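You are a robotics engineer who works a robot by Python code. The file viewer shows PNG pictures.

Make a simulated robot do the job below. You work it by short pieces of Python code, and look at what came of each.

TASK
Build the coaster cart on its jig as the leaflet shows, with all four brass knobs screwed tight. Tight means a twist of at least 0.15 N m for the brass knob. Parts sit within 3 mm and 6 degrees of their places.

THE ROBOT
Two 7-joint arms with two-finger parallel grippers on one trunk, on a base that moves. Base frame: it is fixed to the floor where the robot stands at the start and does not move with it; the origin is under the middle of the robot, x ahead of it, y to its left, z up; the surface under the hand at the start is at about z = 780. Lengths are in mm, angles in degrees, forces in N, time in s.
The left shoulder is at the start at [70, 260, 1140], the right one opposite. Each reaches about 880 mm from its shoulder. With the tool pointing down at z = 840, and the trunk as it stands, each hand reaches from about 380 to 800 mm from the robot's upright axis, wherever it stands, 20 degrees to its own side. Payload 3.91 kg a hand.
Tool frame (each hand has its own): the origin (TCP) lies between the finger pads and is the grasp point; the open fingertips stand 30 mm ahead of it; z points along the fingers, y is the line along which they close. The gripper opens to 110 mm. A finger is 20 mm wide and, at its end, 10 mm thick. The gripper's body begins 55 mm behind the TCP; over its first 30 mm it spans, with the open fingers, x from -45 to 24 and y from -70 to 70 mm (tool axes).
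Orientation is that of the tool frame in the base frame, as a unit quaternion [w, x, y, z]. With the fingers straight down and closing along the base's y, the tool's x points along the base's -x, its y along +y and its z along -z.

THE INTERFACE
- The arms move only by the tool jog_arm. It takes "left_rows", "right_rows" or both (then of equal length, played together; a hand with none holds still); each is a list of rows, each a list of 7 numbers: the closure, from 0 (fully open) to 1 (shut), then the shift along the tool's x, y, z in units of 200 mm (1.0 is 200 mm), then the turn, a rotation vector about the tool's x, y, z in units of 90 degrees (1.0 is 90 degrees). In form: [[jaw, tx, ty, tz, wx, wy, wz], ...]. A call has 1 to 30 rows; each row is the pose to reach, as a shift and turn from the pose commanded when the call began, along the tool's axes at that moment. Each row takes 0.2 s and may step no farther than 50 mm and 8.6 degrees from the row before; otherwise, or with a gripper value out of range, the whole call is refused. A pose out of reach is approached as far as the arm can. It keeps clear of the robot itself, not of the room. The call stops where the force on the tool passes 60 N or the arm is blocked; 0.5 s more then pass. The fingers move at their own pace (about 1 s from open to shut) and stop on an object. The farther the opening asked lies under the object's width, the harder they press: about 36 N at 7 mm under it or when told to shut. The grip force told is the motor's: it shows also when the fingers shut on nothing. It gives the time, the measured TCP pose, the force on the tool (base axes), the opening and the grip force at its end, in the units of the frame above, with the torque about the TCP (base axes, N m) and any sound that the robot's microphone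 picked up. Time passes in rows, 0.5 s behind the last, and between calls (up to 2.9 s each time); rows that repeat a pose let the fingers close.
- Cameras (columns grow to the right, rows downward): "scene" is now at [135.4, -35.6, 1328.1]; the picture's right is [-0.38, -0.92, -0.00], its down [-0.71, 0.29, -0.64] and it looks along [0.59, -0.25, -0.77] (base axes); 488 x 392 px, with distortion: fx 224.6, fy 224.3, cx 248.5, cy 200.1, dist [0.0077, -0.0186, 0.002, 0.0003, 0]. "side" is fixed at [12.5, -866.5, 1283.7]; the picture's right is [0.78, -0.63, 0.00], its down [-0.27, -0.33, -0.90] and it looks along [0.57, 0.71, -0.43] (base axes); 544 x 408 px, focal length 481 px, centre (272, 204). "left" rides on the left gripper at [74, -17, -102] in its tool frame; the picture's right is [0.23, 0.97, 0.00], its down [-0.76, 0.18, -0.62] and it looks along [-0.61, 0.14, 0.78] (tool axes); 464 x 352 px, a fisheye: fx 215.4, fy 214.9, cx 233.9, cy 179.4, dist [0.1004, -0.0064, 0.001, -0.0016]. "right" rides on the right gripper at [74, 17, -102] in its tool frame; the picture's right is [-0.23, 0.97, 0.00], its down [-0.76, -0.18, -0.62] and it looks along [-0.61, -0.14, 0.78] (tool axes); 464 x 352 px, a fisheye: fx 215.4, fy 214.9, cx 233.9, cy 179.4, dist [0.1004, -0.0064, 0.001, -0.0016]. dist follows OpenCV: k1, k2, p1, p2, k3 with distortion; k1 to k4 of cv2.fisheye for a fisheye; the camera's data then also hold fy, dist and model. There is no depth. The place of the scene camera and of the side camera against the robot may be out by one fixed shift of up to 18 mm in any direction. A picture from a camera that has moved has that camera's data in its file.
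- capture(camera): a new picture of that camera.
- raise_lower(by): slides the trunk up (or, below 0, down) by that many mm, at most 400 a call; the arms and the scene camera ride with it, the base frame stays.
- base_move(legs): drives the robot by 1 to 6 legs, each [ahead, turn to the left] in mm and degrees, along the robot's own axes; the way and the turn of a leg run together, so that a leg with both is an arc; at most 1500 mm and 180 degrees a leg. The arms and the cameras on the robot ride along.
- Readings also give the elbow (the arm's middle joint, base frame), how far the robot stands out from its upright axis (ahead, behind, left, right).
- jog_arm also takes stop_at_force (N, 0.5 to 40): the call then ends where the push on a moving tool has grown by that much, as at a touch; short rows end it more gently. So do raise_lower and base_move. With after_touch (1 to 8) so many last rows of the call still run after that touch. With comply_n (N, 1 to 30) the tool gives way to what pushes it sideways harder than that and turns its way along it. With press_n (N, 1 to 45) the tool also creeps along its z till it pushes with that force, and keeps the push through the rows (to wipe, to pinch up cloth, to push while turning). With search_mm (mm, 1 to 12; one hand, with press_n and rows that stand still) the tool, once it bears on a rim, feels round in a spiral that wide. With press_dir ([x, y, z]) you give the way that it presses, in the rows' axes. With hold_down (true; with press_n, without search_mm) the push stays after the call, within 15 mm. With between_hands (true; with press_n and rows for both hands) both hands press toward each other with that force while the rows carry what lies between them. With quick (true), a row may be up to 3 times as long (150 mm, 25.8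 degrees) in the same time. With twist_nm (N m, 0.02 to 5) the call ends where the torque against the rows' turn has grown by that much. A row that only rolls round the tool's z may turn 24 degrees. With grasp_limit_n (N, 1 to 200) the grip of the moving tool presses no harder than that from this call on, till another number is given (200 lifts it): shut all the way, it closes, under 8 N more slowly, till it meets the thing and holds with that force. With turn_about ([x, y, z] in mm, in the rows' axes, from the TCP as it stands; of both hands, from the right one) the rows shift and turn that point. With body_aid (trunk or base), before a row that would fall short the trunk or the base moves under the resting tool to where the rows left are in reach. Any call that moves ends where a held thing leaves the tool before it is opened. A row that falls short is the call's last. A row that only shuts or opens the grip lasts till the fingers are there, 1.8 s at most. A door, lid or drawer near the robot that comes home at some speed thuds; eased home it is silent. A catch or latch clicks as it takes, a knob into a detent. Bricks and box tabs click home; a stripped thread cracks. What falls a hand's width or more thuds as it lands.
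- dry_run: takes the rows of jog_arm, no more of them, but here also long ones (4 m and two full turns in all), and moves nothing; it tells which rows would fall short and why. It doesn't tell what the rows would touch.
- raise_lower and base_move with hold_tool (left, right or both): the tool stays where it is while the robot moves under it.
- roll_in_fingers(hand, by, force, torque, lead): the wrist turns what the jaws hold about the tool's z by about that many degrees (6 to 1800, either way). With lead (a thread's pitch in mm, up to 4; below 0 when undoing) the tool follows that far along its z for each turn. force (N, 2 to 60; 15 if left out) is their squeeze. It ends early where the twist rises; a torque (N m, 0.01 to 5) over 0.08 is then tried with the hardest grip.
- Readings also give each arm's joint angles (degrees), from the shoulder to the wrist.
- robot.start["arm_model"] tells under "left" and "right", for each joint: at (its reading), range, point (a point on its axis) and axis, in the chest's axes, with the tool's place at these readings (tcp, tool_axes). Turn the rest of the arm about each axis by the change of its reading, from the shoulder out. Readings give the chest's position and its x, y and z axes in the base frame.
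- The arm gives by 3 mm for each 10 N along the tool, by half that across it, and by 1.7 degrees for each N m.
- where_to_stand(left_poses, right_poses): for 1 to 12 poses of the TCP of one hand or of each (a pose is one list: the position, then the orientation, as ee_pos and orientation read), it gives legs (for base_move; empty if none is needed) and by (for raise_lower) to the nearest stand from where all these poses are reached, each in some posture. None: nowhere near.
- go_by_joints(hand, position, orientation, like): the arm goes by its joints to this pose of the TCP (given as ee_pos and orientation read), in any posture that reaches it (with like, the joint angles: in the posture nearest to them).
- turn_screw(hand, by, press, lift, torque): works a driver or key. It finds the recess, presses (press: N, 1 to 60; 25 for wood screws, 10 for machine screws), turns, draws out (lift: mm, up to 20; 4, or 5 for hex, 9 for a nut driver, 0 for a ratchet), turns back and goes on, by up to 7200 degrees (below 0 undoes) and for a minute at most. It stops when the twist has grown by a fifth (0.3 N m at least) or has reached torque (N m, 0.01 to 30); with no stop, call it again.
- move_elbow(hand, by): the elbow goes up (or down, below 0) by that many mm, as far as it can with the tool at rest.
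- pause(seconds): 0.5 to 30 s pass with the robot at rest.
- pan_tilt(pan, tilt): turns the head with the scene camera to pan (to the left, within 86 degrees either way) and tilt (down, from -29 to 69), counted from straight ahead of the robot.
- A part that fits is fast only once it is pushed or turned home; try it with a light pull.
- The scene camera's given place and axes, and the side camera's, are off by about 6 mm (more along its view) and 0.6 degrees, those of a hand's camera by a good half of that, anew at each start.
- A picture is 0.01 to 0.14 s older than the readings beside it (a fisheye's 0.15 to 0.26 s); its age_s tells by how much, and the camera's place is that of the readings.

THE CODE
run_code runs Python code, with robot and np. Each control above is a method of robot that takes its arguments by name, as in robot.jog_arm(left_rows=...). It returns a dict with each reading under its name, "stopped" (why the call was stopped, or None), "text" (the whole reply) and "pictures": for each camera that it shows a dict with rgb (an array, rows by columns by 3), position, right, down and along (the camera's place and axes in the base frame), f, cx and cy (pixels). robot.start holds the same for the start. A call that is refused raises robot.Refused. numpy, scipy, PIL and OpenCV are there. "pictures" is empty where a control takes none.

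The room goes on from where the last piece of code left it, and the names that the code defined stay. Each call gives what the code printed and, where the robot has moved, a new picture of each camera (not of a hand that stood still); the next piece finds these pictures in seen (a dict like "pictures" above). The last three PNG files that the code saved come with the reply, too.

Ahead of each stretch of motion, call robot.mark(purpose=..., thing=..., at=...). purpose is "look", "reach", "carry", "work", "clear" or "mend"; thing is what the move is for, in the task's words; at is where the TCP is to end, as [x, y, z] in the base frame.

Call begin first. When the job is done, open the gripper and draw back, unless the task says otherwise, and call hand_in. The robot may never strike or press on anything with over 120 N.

Request:
begin()

```text
The code runs in /workdir/runs/start0.
clock: 0.0
left_ee_pos: [314.9, -31.1, 1124.0]
left_orientation: [0.001, 0.001, 1.0, 0.001]
left_ft_force: [-0.3, 0.1, 1.0]
left_wrist_torque: [0.02, -0.02, -0.02]
left_gripper_width: 110.1
left_grasp_force: 0.1
left_joint angles: [137.4, -0.9, -88.1, 114.2, -66.8, 42.6, -144.9]
left_elbow: [325.0, 225.3, 1419.2]
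right_ee_pos: [391.4, -496.8, 1112.4]
right_orientation: [0.0, 0.001, 1.0, -0.001]
right_ft_force: [-0.2, 0.3, 0.5]
right_wrist_torque: [0.01, -0.01, -0.03]
right_gripper_width: 110.3
right_grasp_force: 0.1
right_joint angles: [-10.4, 131.5, 16.4, 110.0, -75.9, 38.6, 125.1]
right_elbow: [147.9, -537.7, 1386.1]
trunk travel left (down, up): [-650.0, 290.0]
robot x, y, heading: [1.6, 2.0, 0.1]
stands out: [445.0, 284.0, 323.0, 621.0]
chest position: [-0.2, -1.1, 1139.7]
chest axes: [[1.0, 0.0, -0.0001], [0.0, 1.0, 0.0002], [0.0001, -0.0002, 1.0]]
head pan, tilt: [-22.5, 50.1]
at 0 s; pictures: scene, right, left, side
```

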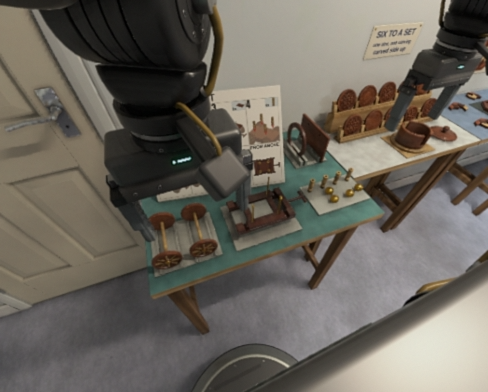

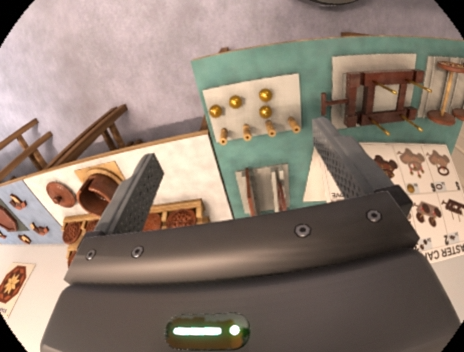

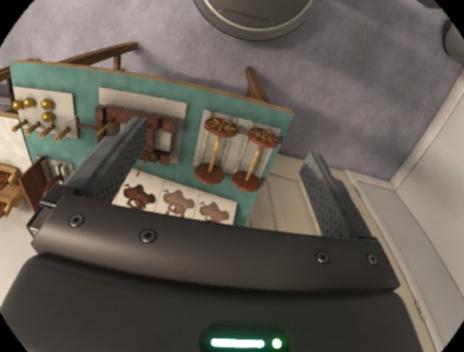

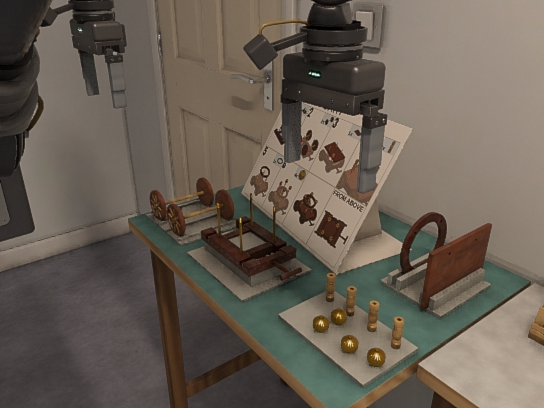

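```python
import cv2, os
from PIL import Image
print(robot.start.keys())
P=robot.start['pictures']
for k,v in P.items():
    print(k,{a:b for a,b in v.items() if a!='rgb'})
def up(img,box=None,s=3,name='a.png'):
    if box is not None:
        x0,y0,x1,y1=box; img=img[y0:y1,x0:x1]
    im=cv2.resize(img,None,fx=s,fy=s,interpolation=cv2.INTER_CUBIC)
    Image.fromarray(im).save(name)
up(P['side']['rgb'],(120,80,544,408),3,'a.png')
up(P['scene']['rgb'],(130,70,400,300),4,'b.png')
up(np.rot90(P['right']['rgb'],2).copy(),None,3,'c.png')
print(robot.start['arm_model'])
print(os.getcwd())
```

```text
dict_keys(['stopped', 'text', 'clock', 'left_ee_pos', 'left_orientation', 'left_ft_force', 'left_wrist_torque', 'left_gripper_width', 'left_grasp_force', 'left_joint angles', 'left_elbow', 'right_ee_pos', 'right_orientation', 'right_ft_force', 'right_wrist_torque', 'right_gripper_width', 'right_grasp_force', 'right_joint angles', 'right_elbow', 'trunk travel left (down, up)', 'robot x, y, heading', 'stands out', 'chest position', 'chest axes', 'head pan, tilt', 'pictures', 'arm_model'])
scene {'position': array([ 135.4,  -35.6, 1328.1]), 'right': array([-3.828e-01, -9.238e-01, -2.000e-04]), 'down': array([-0.7088,  0.2939, -0.6412]), 'along': array([ 0.5924, -0.2454, -0.7673]), 'f': 224.6, 'cx': 248.5, 'cy': 200.1, 'fy': 224.3, 'dist': array([ 0.0077, -0.0186,  0.002 ,  0.0003,  0.    ]), 'model': 'radial', 'age_s': 0.106}
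right {'position': array([ 318.5, -481.6, 1213.7]), 'right': array([2.272e-01, 9.738e-01, 9.000e-04]), 'down': array([ 0.7611, -0.1781,  0.6238]), 'along': array([ 0.6076, -0.1411, -0.7816]), 'f': 215.4, 'cx': 233.9, 'cy': 179.4, 'fy': 214.9, 'dist': array([ 0.1004, -0.0064,  0.001 , -0.0016]), 'model': 'fisheye', 'age_s': 0.18}
left {'position': array([ 241.6,  -49.3, 1226.1]), 'right': array([-0.2272,  0.9739,  0.0012]), 'down': array([0.7615, 0.1768, 0.6236]), 'along': array([ 0.607 ,  0.1427, -0.7817]), 'f': 215.4, 'cx': 233.9, 'cy': 179.4, 'fy': 214.9, 'dist': array([ 0.1004, -0.0064,  0.001 , -0.0016]), 'model': 'fisheye', 'age_s': 0.246}
side {'position': array([  12.5, -866.5, 1283.7]), 'right': array([ 0.78  , -0.6257,  0.    ]), 'down': array([-0.2675, -0.3335, -0.904 ]), 'along': array([ 0.5657,  0.7051, -0.4275]), 'f': 480.6, 'cx': 272.0, 'cy': 204.0, 'age_s': 0.129}
{'left': {'at': [137.37, -0.92, -88.09, 114.16, -66.76, 42.56, -144.9], 'range': [[-66.0, 170.0], [-23.0, 147.0], [-147.0, 147.0], [2.0, 144.0], [-84.0, 84.0], [-115.0, 115.0], [-172.0, 172.0]], 'point': [[69.9, 188.1, 0.0], [69.9, 260.4, 0.0], [146.7, 258.6, 83.5], [325.0, 223.4, 278.8], [271.9, 0.2, 232.2], [314.8, -29.9, 175.0], [314.7, -29.8, 120.0]], 'axis': [[0.0, -1.0, 0.0002], [-0.7358, 0.0002, 0.6772], [-0.6771, 0.0159, -0.7357], [0.735, -0.0335, -0.6772], [-0.6033, 0.4235, -0.6758], [0.5744, 0.8186, 0.0003], [0.0005, -0.0007, 1.0]], 'slides': [False, False, False, False, False, False, False], 'tcp': [314.7, -29.8, -15.0], 'tool_axes': [[-1.0, -0.0007, 0.0005], [-0.0007, 1.0, 0.0007], [-0.0005, 0.0007, -1.0]]}, 'right': {'at': [-10.41, 131.47, 16.4, 110.03, -75.91, 38.58, 125.07], 'range': [[-66.0, 170.0], [-23.0, 147.0], [-147.0, 147.0], [2.0, 144.0], [-84.0, 84.0], [-115.0, 115.0], [-172.0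, 172.0]], 'point': [[69.9, -187.5, 0.1], [69.9, -259.9, 0.1], [83.4, -344.9, 74.1], [145.5, -537.6, 247.8], [364.0, -457.1, 222.9], [391.8, -496.7, 162.4], [391.8, -496.8, 107.4]], 'axis': [[0.0, -1.0, 0.0002], [-0.9836, 0.0, 0.1805], [0.1195, -0.7492, 0.6515], [-0.1479, 0.6354, 0.7578], [0.4485, -0.6398, 0.6241], [0.8189, 0.5739, -0.0001], [0.0002, -0.0005, -1.0]], 'slides': [False, False, False, False, False, False, False], 'tcp': [391.8, -496.8, -27.6], 'tool_axes': [[-1.0, 0.0009, -0.0002], [0.0009, 1.0, -0.0005], [0.0002, -0.0005, -1.0]]}}
/workdir/runs/start0
at 0 s; pictures: a.png, b.png, c.png
```

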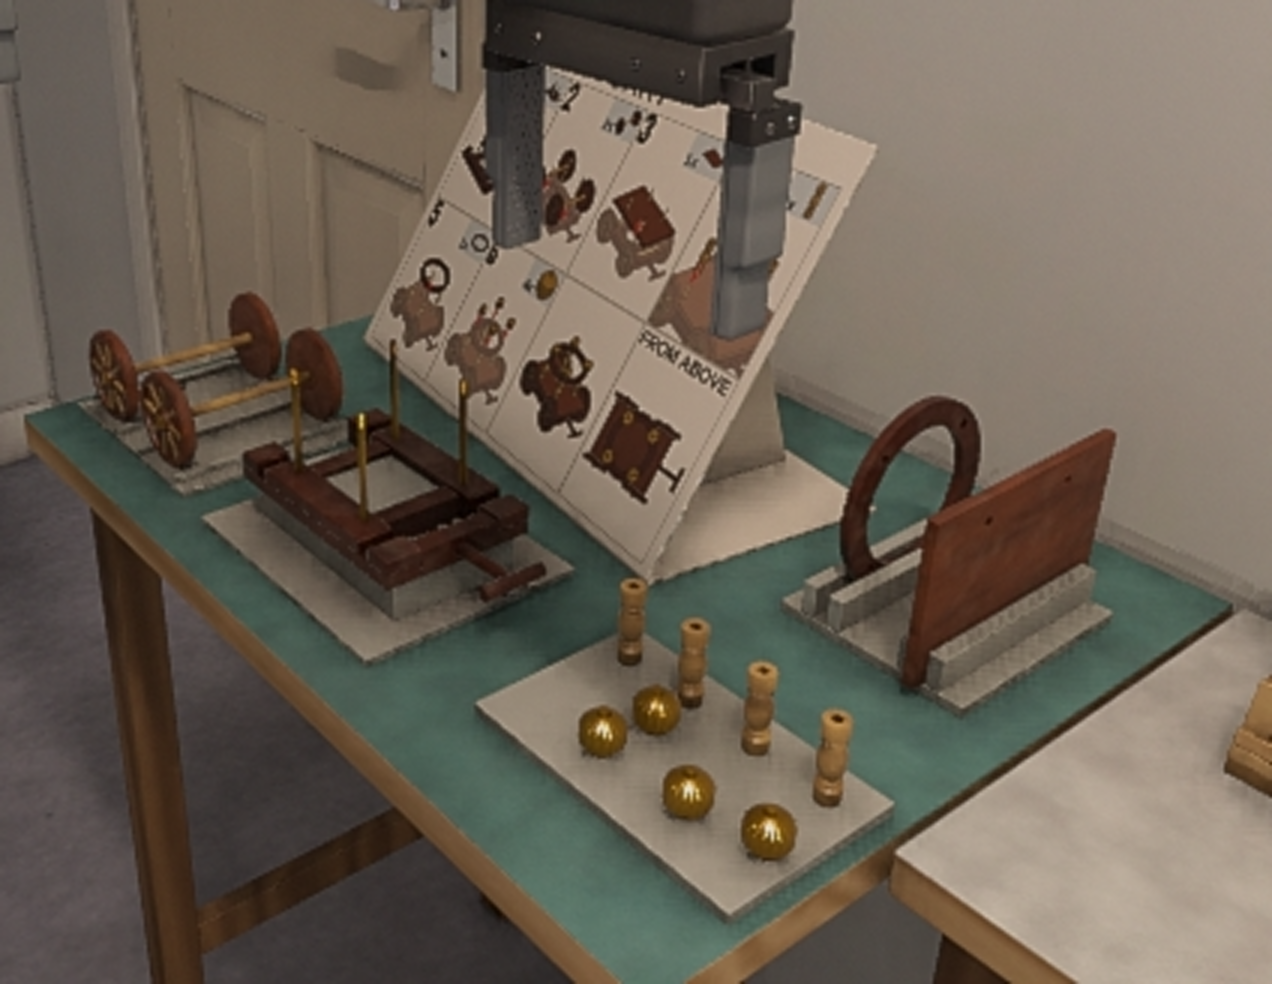

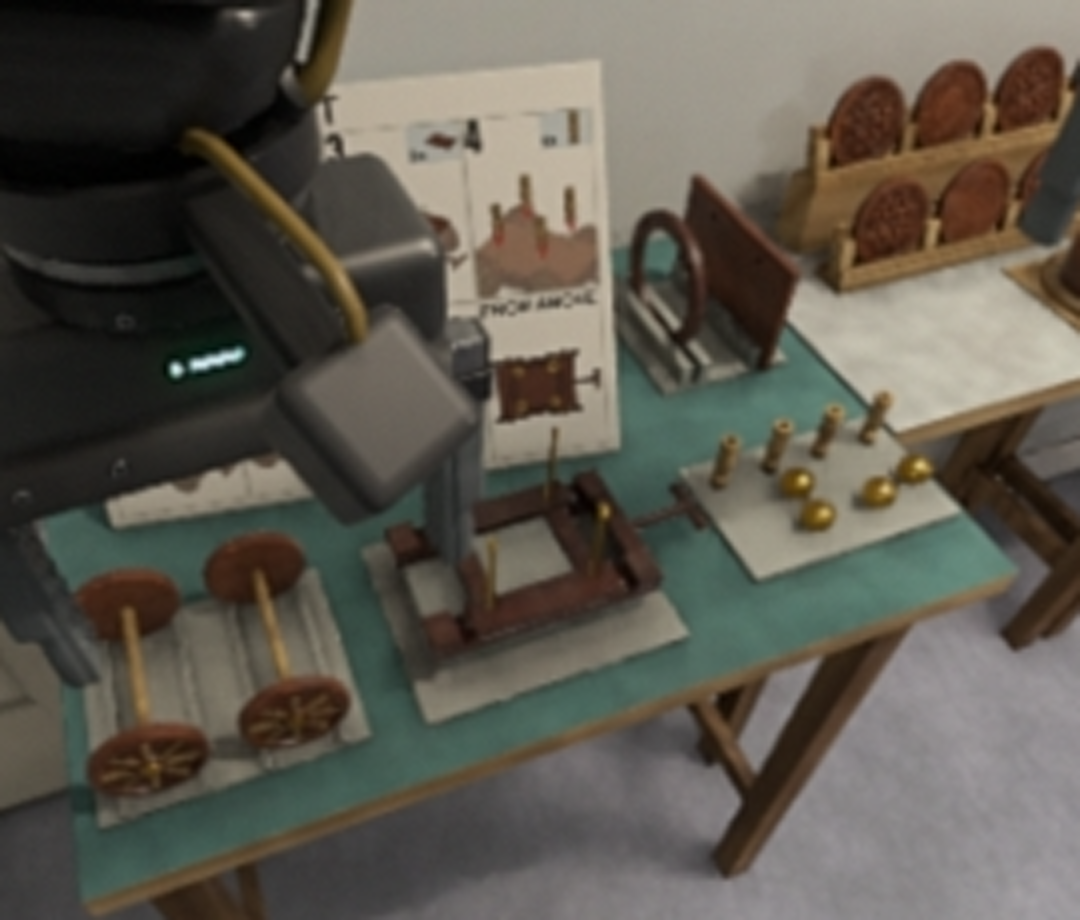

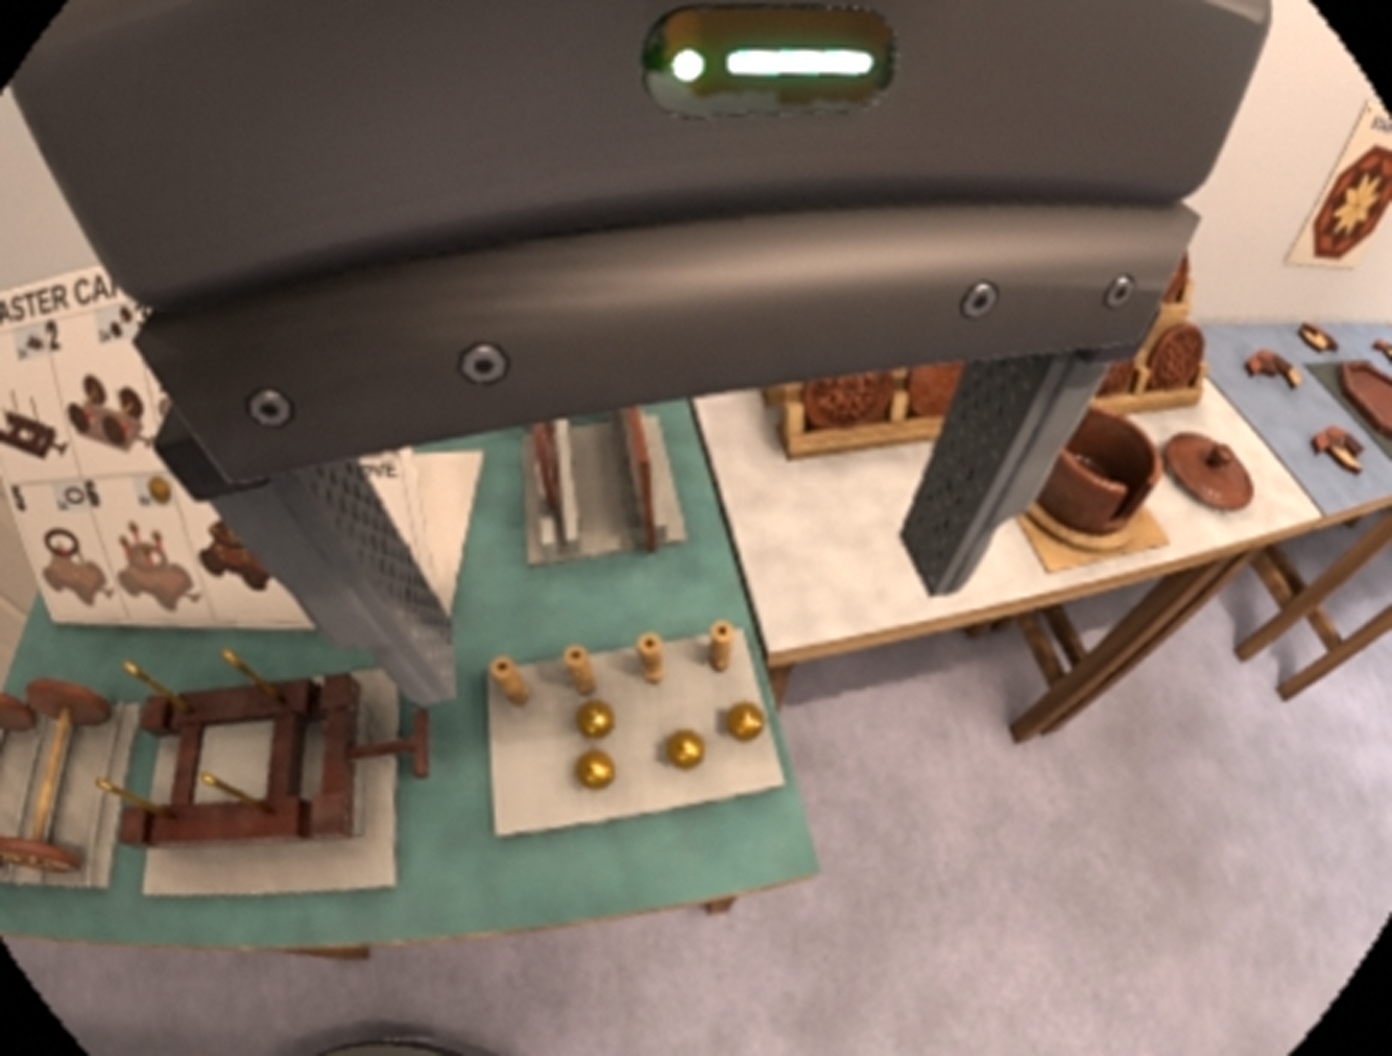

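```python
def avg(cam,n=6):
    ims=[];p=None
    for i in range(n):
        r=robot.capture(camera=cam); p=r['pictures'][cam]; ims.append(p['rgb'].astype(np.float32))
    q=dict(p); q['rgb']=np.clip(np.mean(ims,0),0,255).astype(np.uint8); return q
A0={c:avg(c) for c in ['side','scene','left','right']}
up(A0['side']['rgb'],(235,95,420,280),7,'a.png')
up(np.rot90(A0['left']['rgb'],2).copy(),(170,100,464,330),5,'b.png')
up(np.rot90(A0['right']['rgb'],2).copy(),(0,80,170,310),6,'c.png')
```

```text
at 0 s; pictures: a.png, b.png, c.png
```

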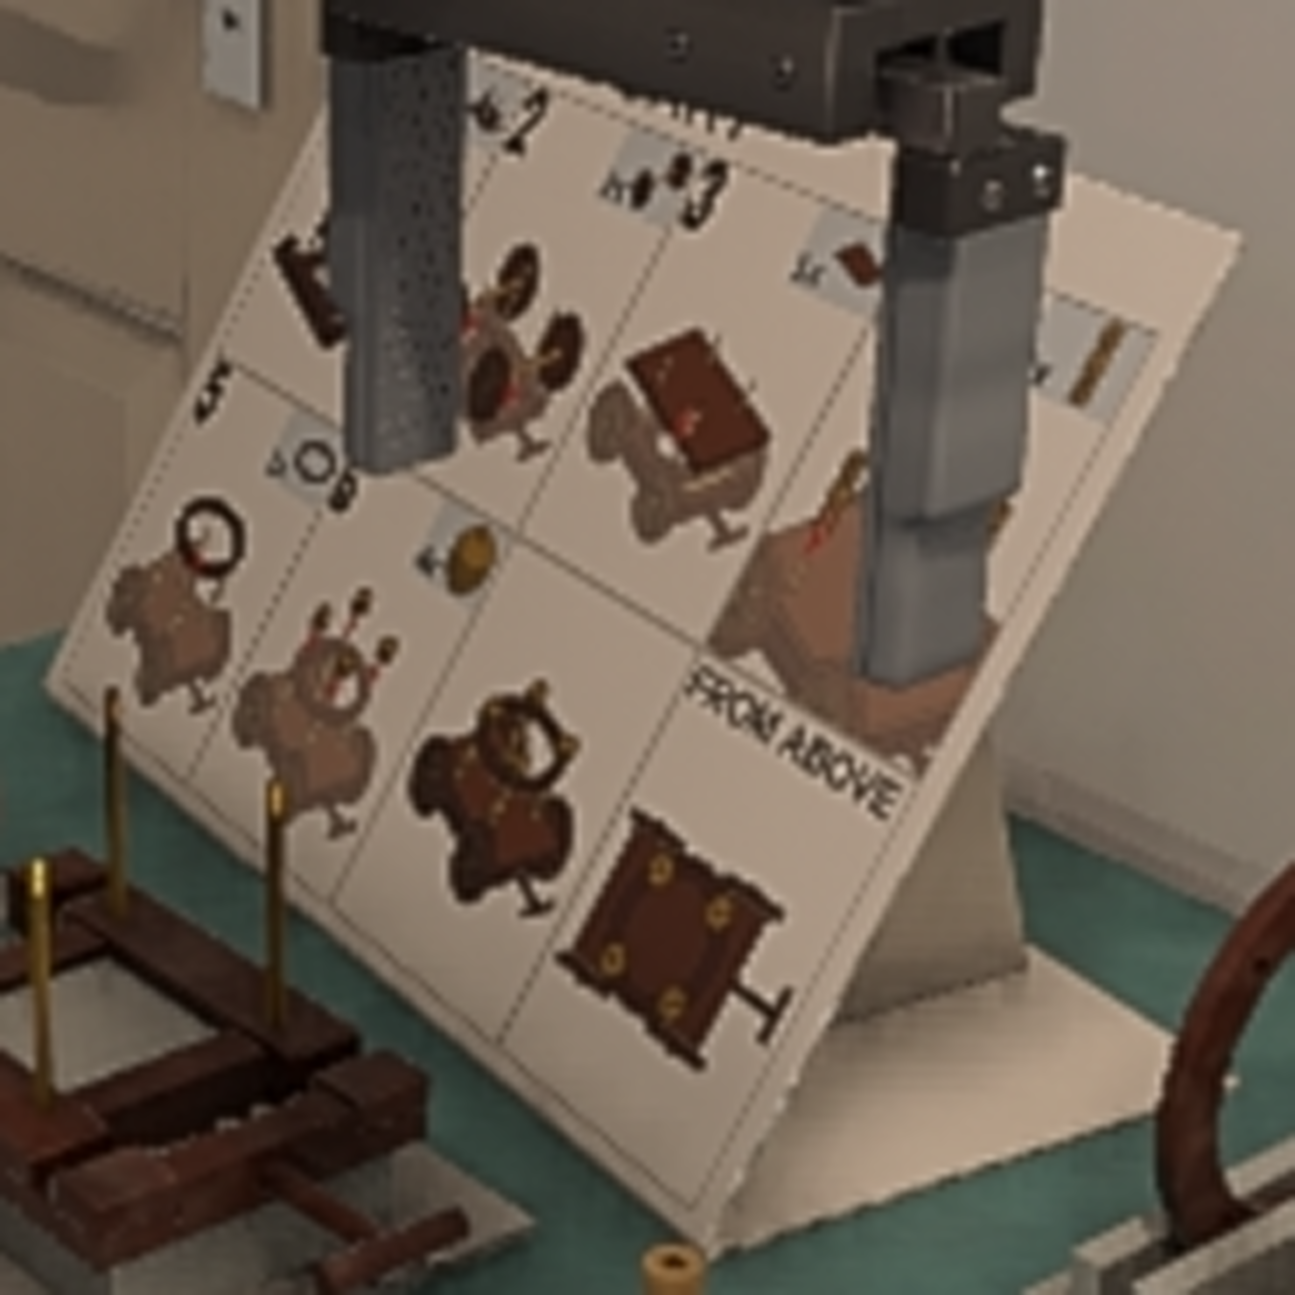

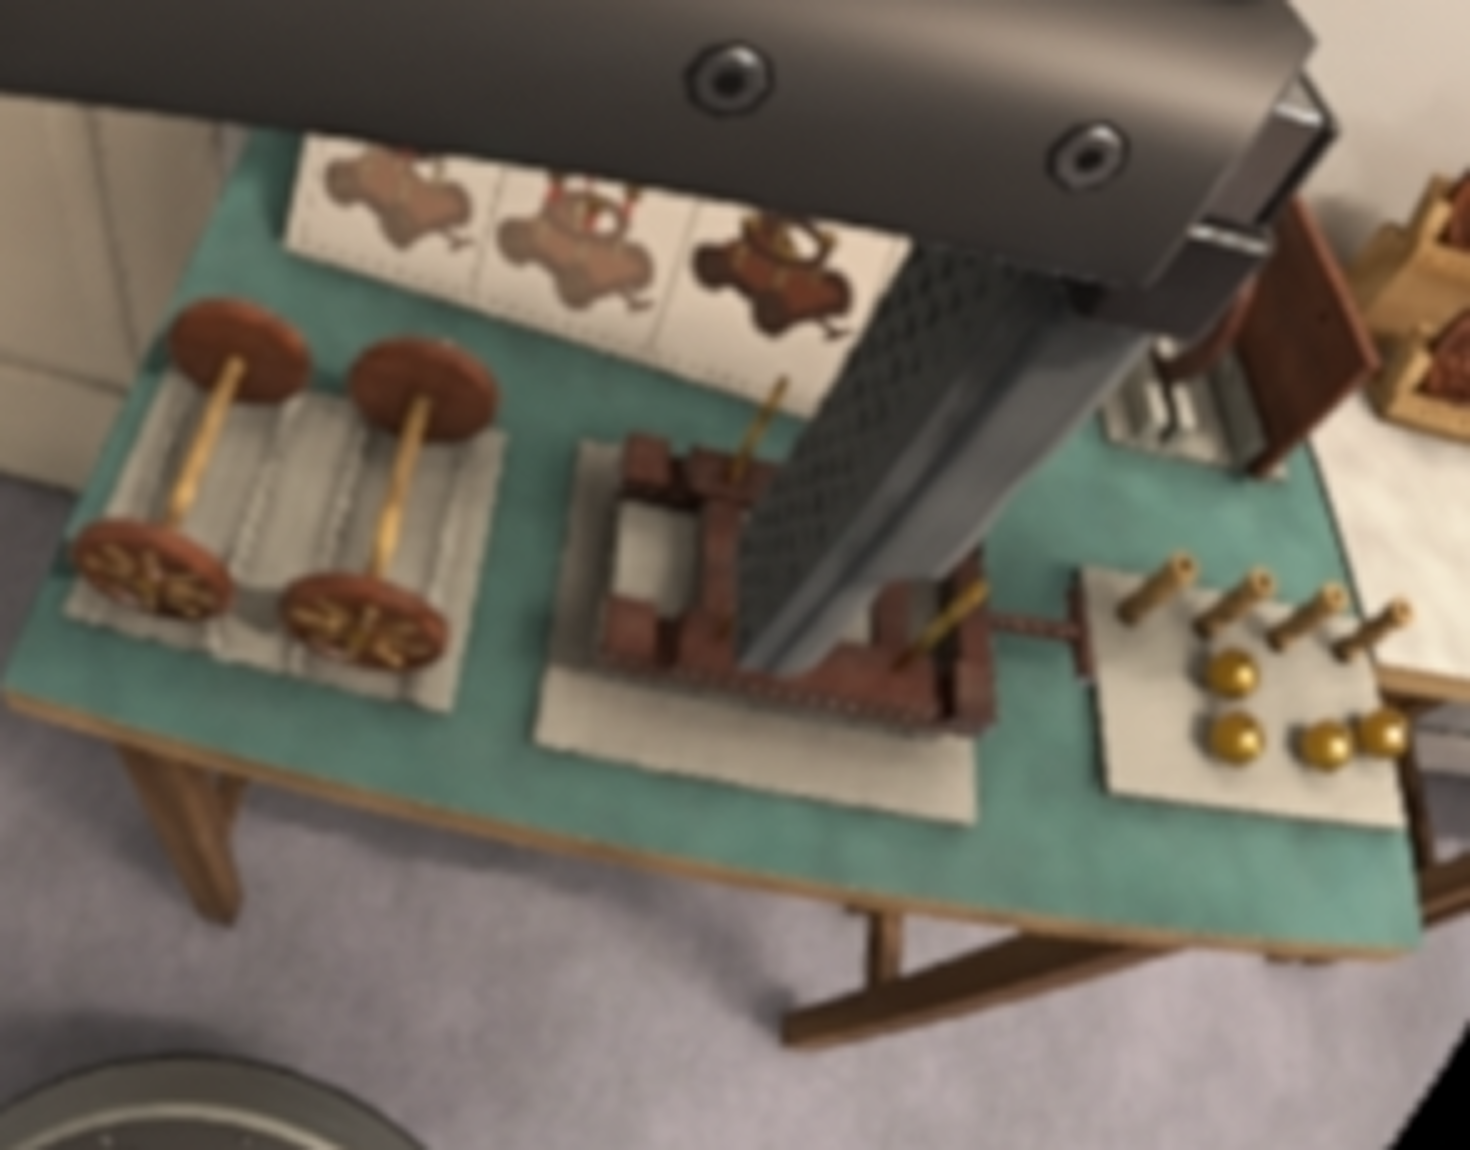

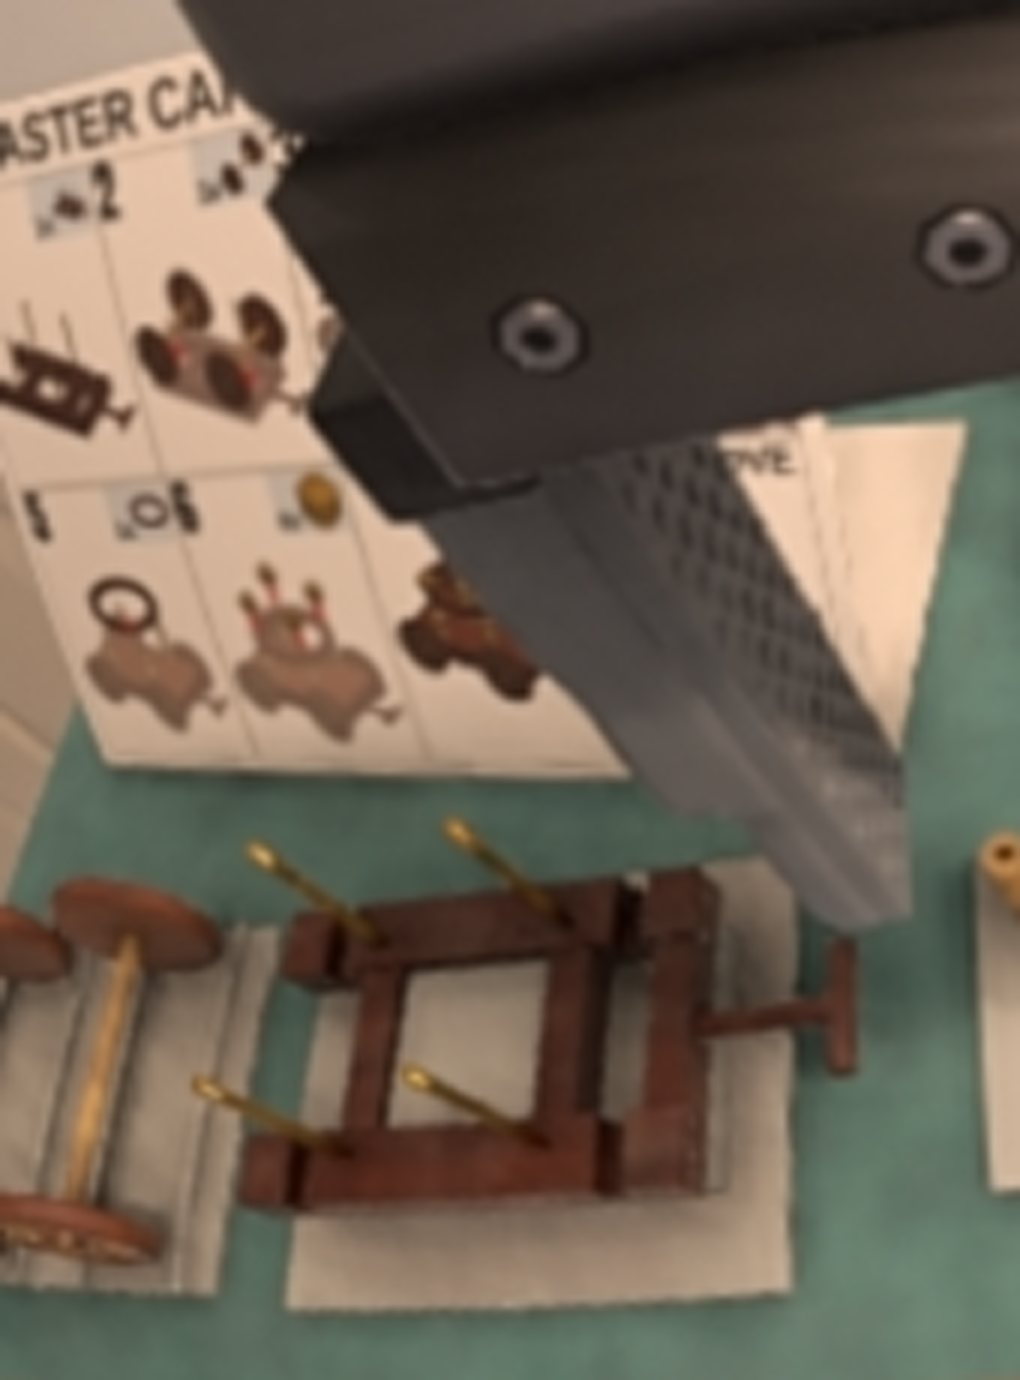

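```python
from scipy.spatial.transform import Rotation as Rot
from scipy.optimize import least_squares
np.set_printoptions(precision=2,suppress=True,linewidth=160)
def camR(p):
    M=np.array([p['right'],p['down'],p['along']],float)
    u,s,vt=np.linalg.svd(M); return u@vt
def Kmat(p): return np.array([[p['f'],0,p['cx']],[0,p.get('fy',p['f']),p['cy']],[0,0,1.]])
def proj(p,X):
    X=np.atleast_2d(np.array(X,float)); c=(X-np.array(p['position']))@camR(p).T
    m=p.get('model')
    if m=='fisheye':
        r=np.hypot(c[:,0],c[:,1]); th=np.arctan2(r,c[:,2]); k=p['dist']
        td=th*(1+k[0]*th**2+k[1]*th**4+k[2]*th**6+k[3]*th**8)
        s=td/np.maximum(r,1e-9); x=c[:,0]*s;y=c[:,1]*s
    else:
        x=c[:,0]/c[:,2];y=c[:,1]/c[:,2]
        if m=='radial':
            k1,k2,p1,p2,k3=p['dist']; r2=x*x+y*y; f=1+k1*r2+k2*r2**2+k3*r2**3
            x,y=x*f+2*p1*x*y+p2*(r2+2*x*x), y*f+p1*(r2+2*y*y)+2*p2*x*y
    return np.c_[p['f']*x+p['cx'],p.get('fy',p['f'])*y+p['cy']]
def ray(p,uv):
    uv=np.array(uv,float).reshape(-1,1,2); m=p.get('model')
    if m=='fisheye':
        x=(uv[:,0,0]-p['cx'])/p['f'];y=(uv[:,0,1]-p['cy'])/p['fy'];td=np.hypot(x,y);th=td.copy();k=p['dist']
        for i in range(30): th=td/(1+k[0]*th**2+k[1]*th**4+k[2]*th**6+k[3]*th**8)
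        s=np.sin(th)/np.maximum(td,1e-9); d=np.c_[x*s,y*s,np.cos(th)]
    else:
        n=cv2.undistortPoints(uv,Kmat(p),np.array(p['dist']) if m=='radial' else None)[:,0]
        d=np.c_[n,np.ones(len(n))]
    d=d@camR(p); return d/np.linalg.norm(d,axis=1,keepdims=True)
def onz(p,uv,z):
    d=ray(p,uv); o=np.array(p['position']); return o+d*((z-o[2])/d[:,2])[:,None]
def tri(obs):
    A=np.zeros((3,3));b=np.zeros(3)
    for p,uv in obs:
        d=ray(p,uv)[0];M=np.eye(3)-np.outer(d,d);A+=M;b+=M@np.array(p['position'])
    X=np.linalg.solve(A,b)
    return X,[ (proj(p,X)[0]-np.array(uv)).round(1) for p,uv in obs]
def grid(p,box,s,name,pts=None,step=10,gamma=1.0,lines=None):
    img=p['rgb']; x0,y0,x1,y1=box
    im=cv2.resize(img[y0:y1,x0:x1],None,fx=s,fy=s,interpolation=cv2.INTER_CUBIC)
    if gamma!=1: im=(255*(im/255.)**gamma).astype(np.uint8)
    im=np.ascontiguousarray(im)
    T=lambda u,v:(int(round((u-x0+.5)*s-.5)),int(round((v-y0+.5)*s-.5)))
    for x in range((x0//step+1)*step,x1,step):
        a=T(x,y0)[0]; cv2.line(im,(a,0),(a,8),(255,255,0),1); cv2.putText(im,str(x),(a-12,20),0,0.38,(255,255,0),1)
    for y in range((y0//step+1)*step,y1,step):
        a=T(x0,y)[1]; cv2.line(im,(0,a),(8,a),(255,255,0),1); cv2.putText(im,str(y),(10,a+4),0,0.38,(255,255,0),1)
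    if pts is not None:
        for u,v in proj(p,pts): cv2.drawMarker(im,T(u,v),(0,255,255),cv2.MARKER_CROSS,9,1)
    if lines is not None:
        for L in lines:
            L=np.array(L,float); Q=np.concatenate([np.linspace(L[i],L[i+1],8) for i in range(len(L)-1)])
            q=np.array([T(u,v) for u,v in proj(p,Q)],np.int32); cv2.polylines(im,[q],False,(0,255,255),1,cv2.LINE_AA)
    Image.fromarray(im).save(name)
def px(box,s,X,Y): return ((X+.5)/s-.5+box[0],(Y+.5)/s-.5+box[1])
grid(A0['side'],(140,165,320,310),8,'a.png',gamma=.75)
grid(A0['right'],(310,45,464,150),9,'b.png',gamma=.8)
grid(A0['left'],(80,80,295,205),7,'c.png',gamma=.8)
```

```text
at 0 s; pictures: a.png, b.png, c.png
```

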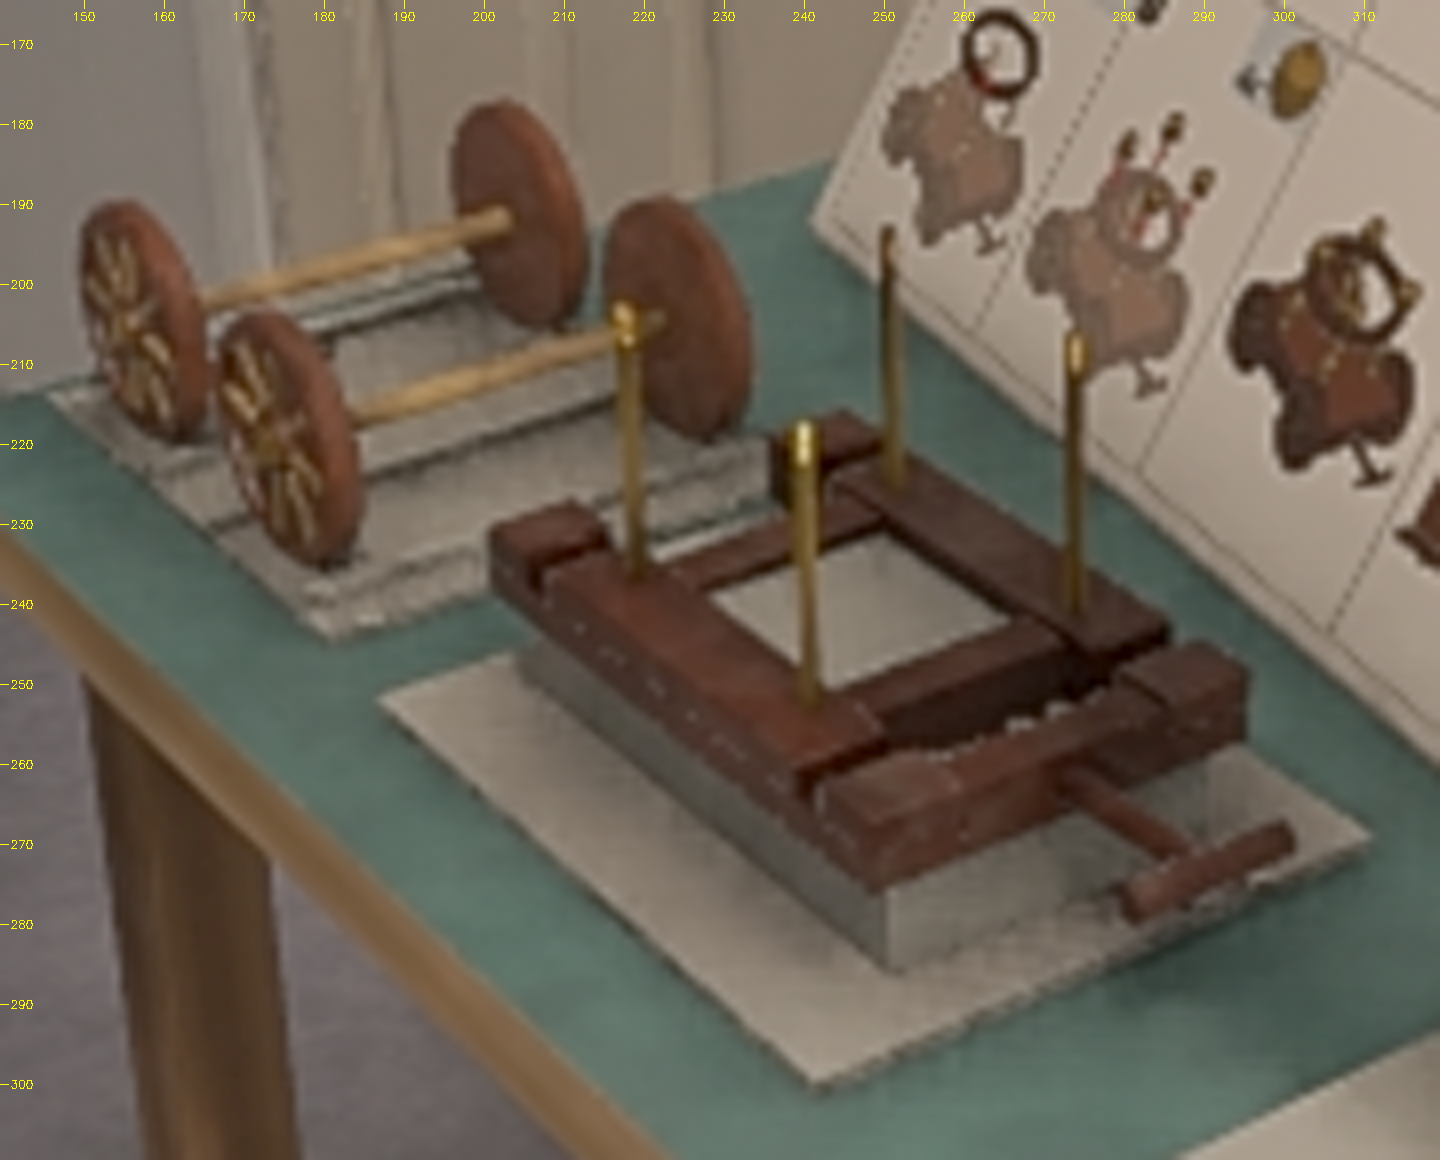

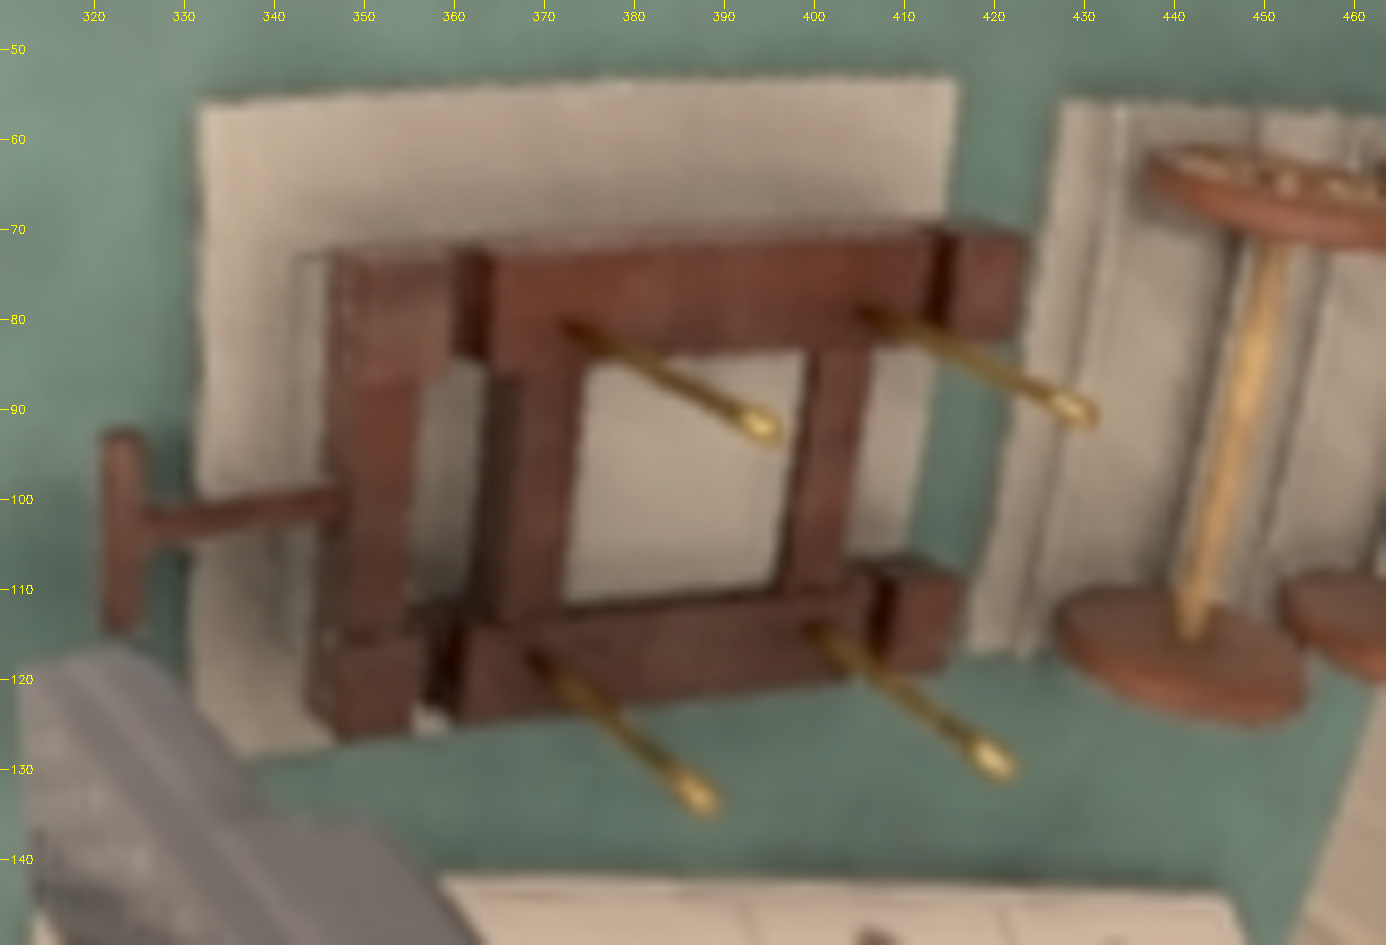

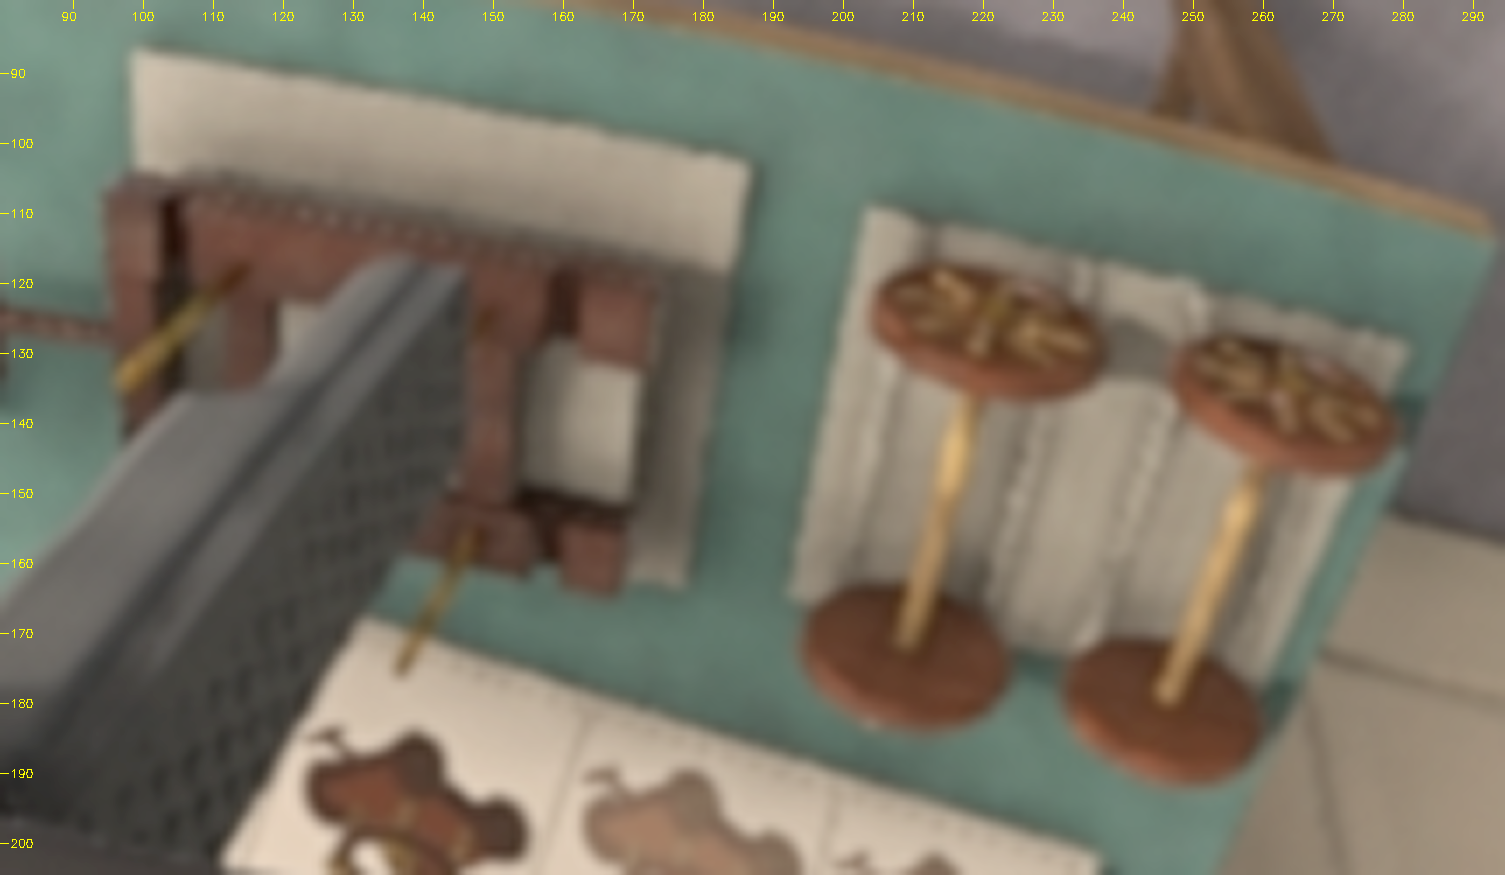

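```python
grid(A0['side'],(270,205,500,395),6,'a.png',gamma=.75)
grid(A0['right'],(195,65,315,225),8,'b.png',gamma=.8)
grid(A0['scene'],(145,105,385,285),6,'c.png',gamma=.8)
```

```text
at 0 s; pictures: a.png, b.png, c.png
```

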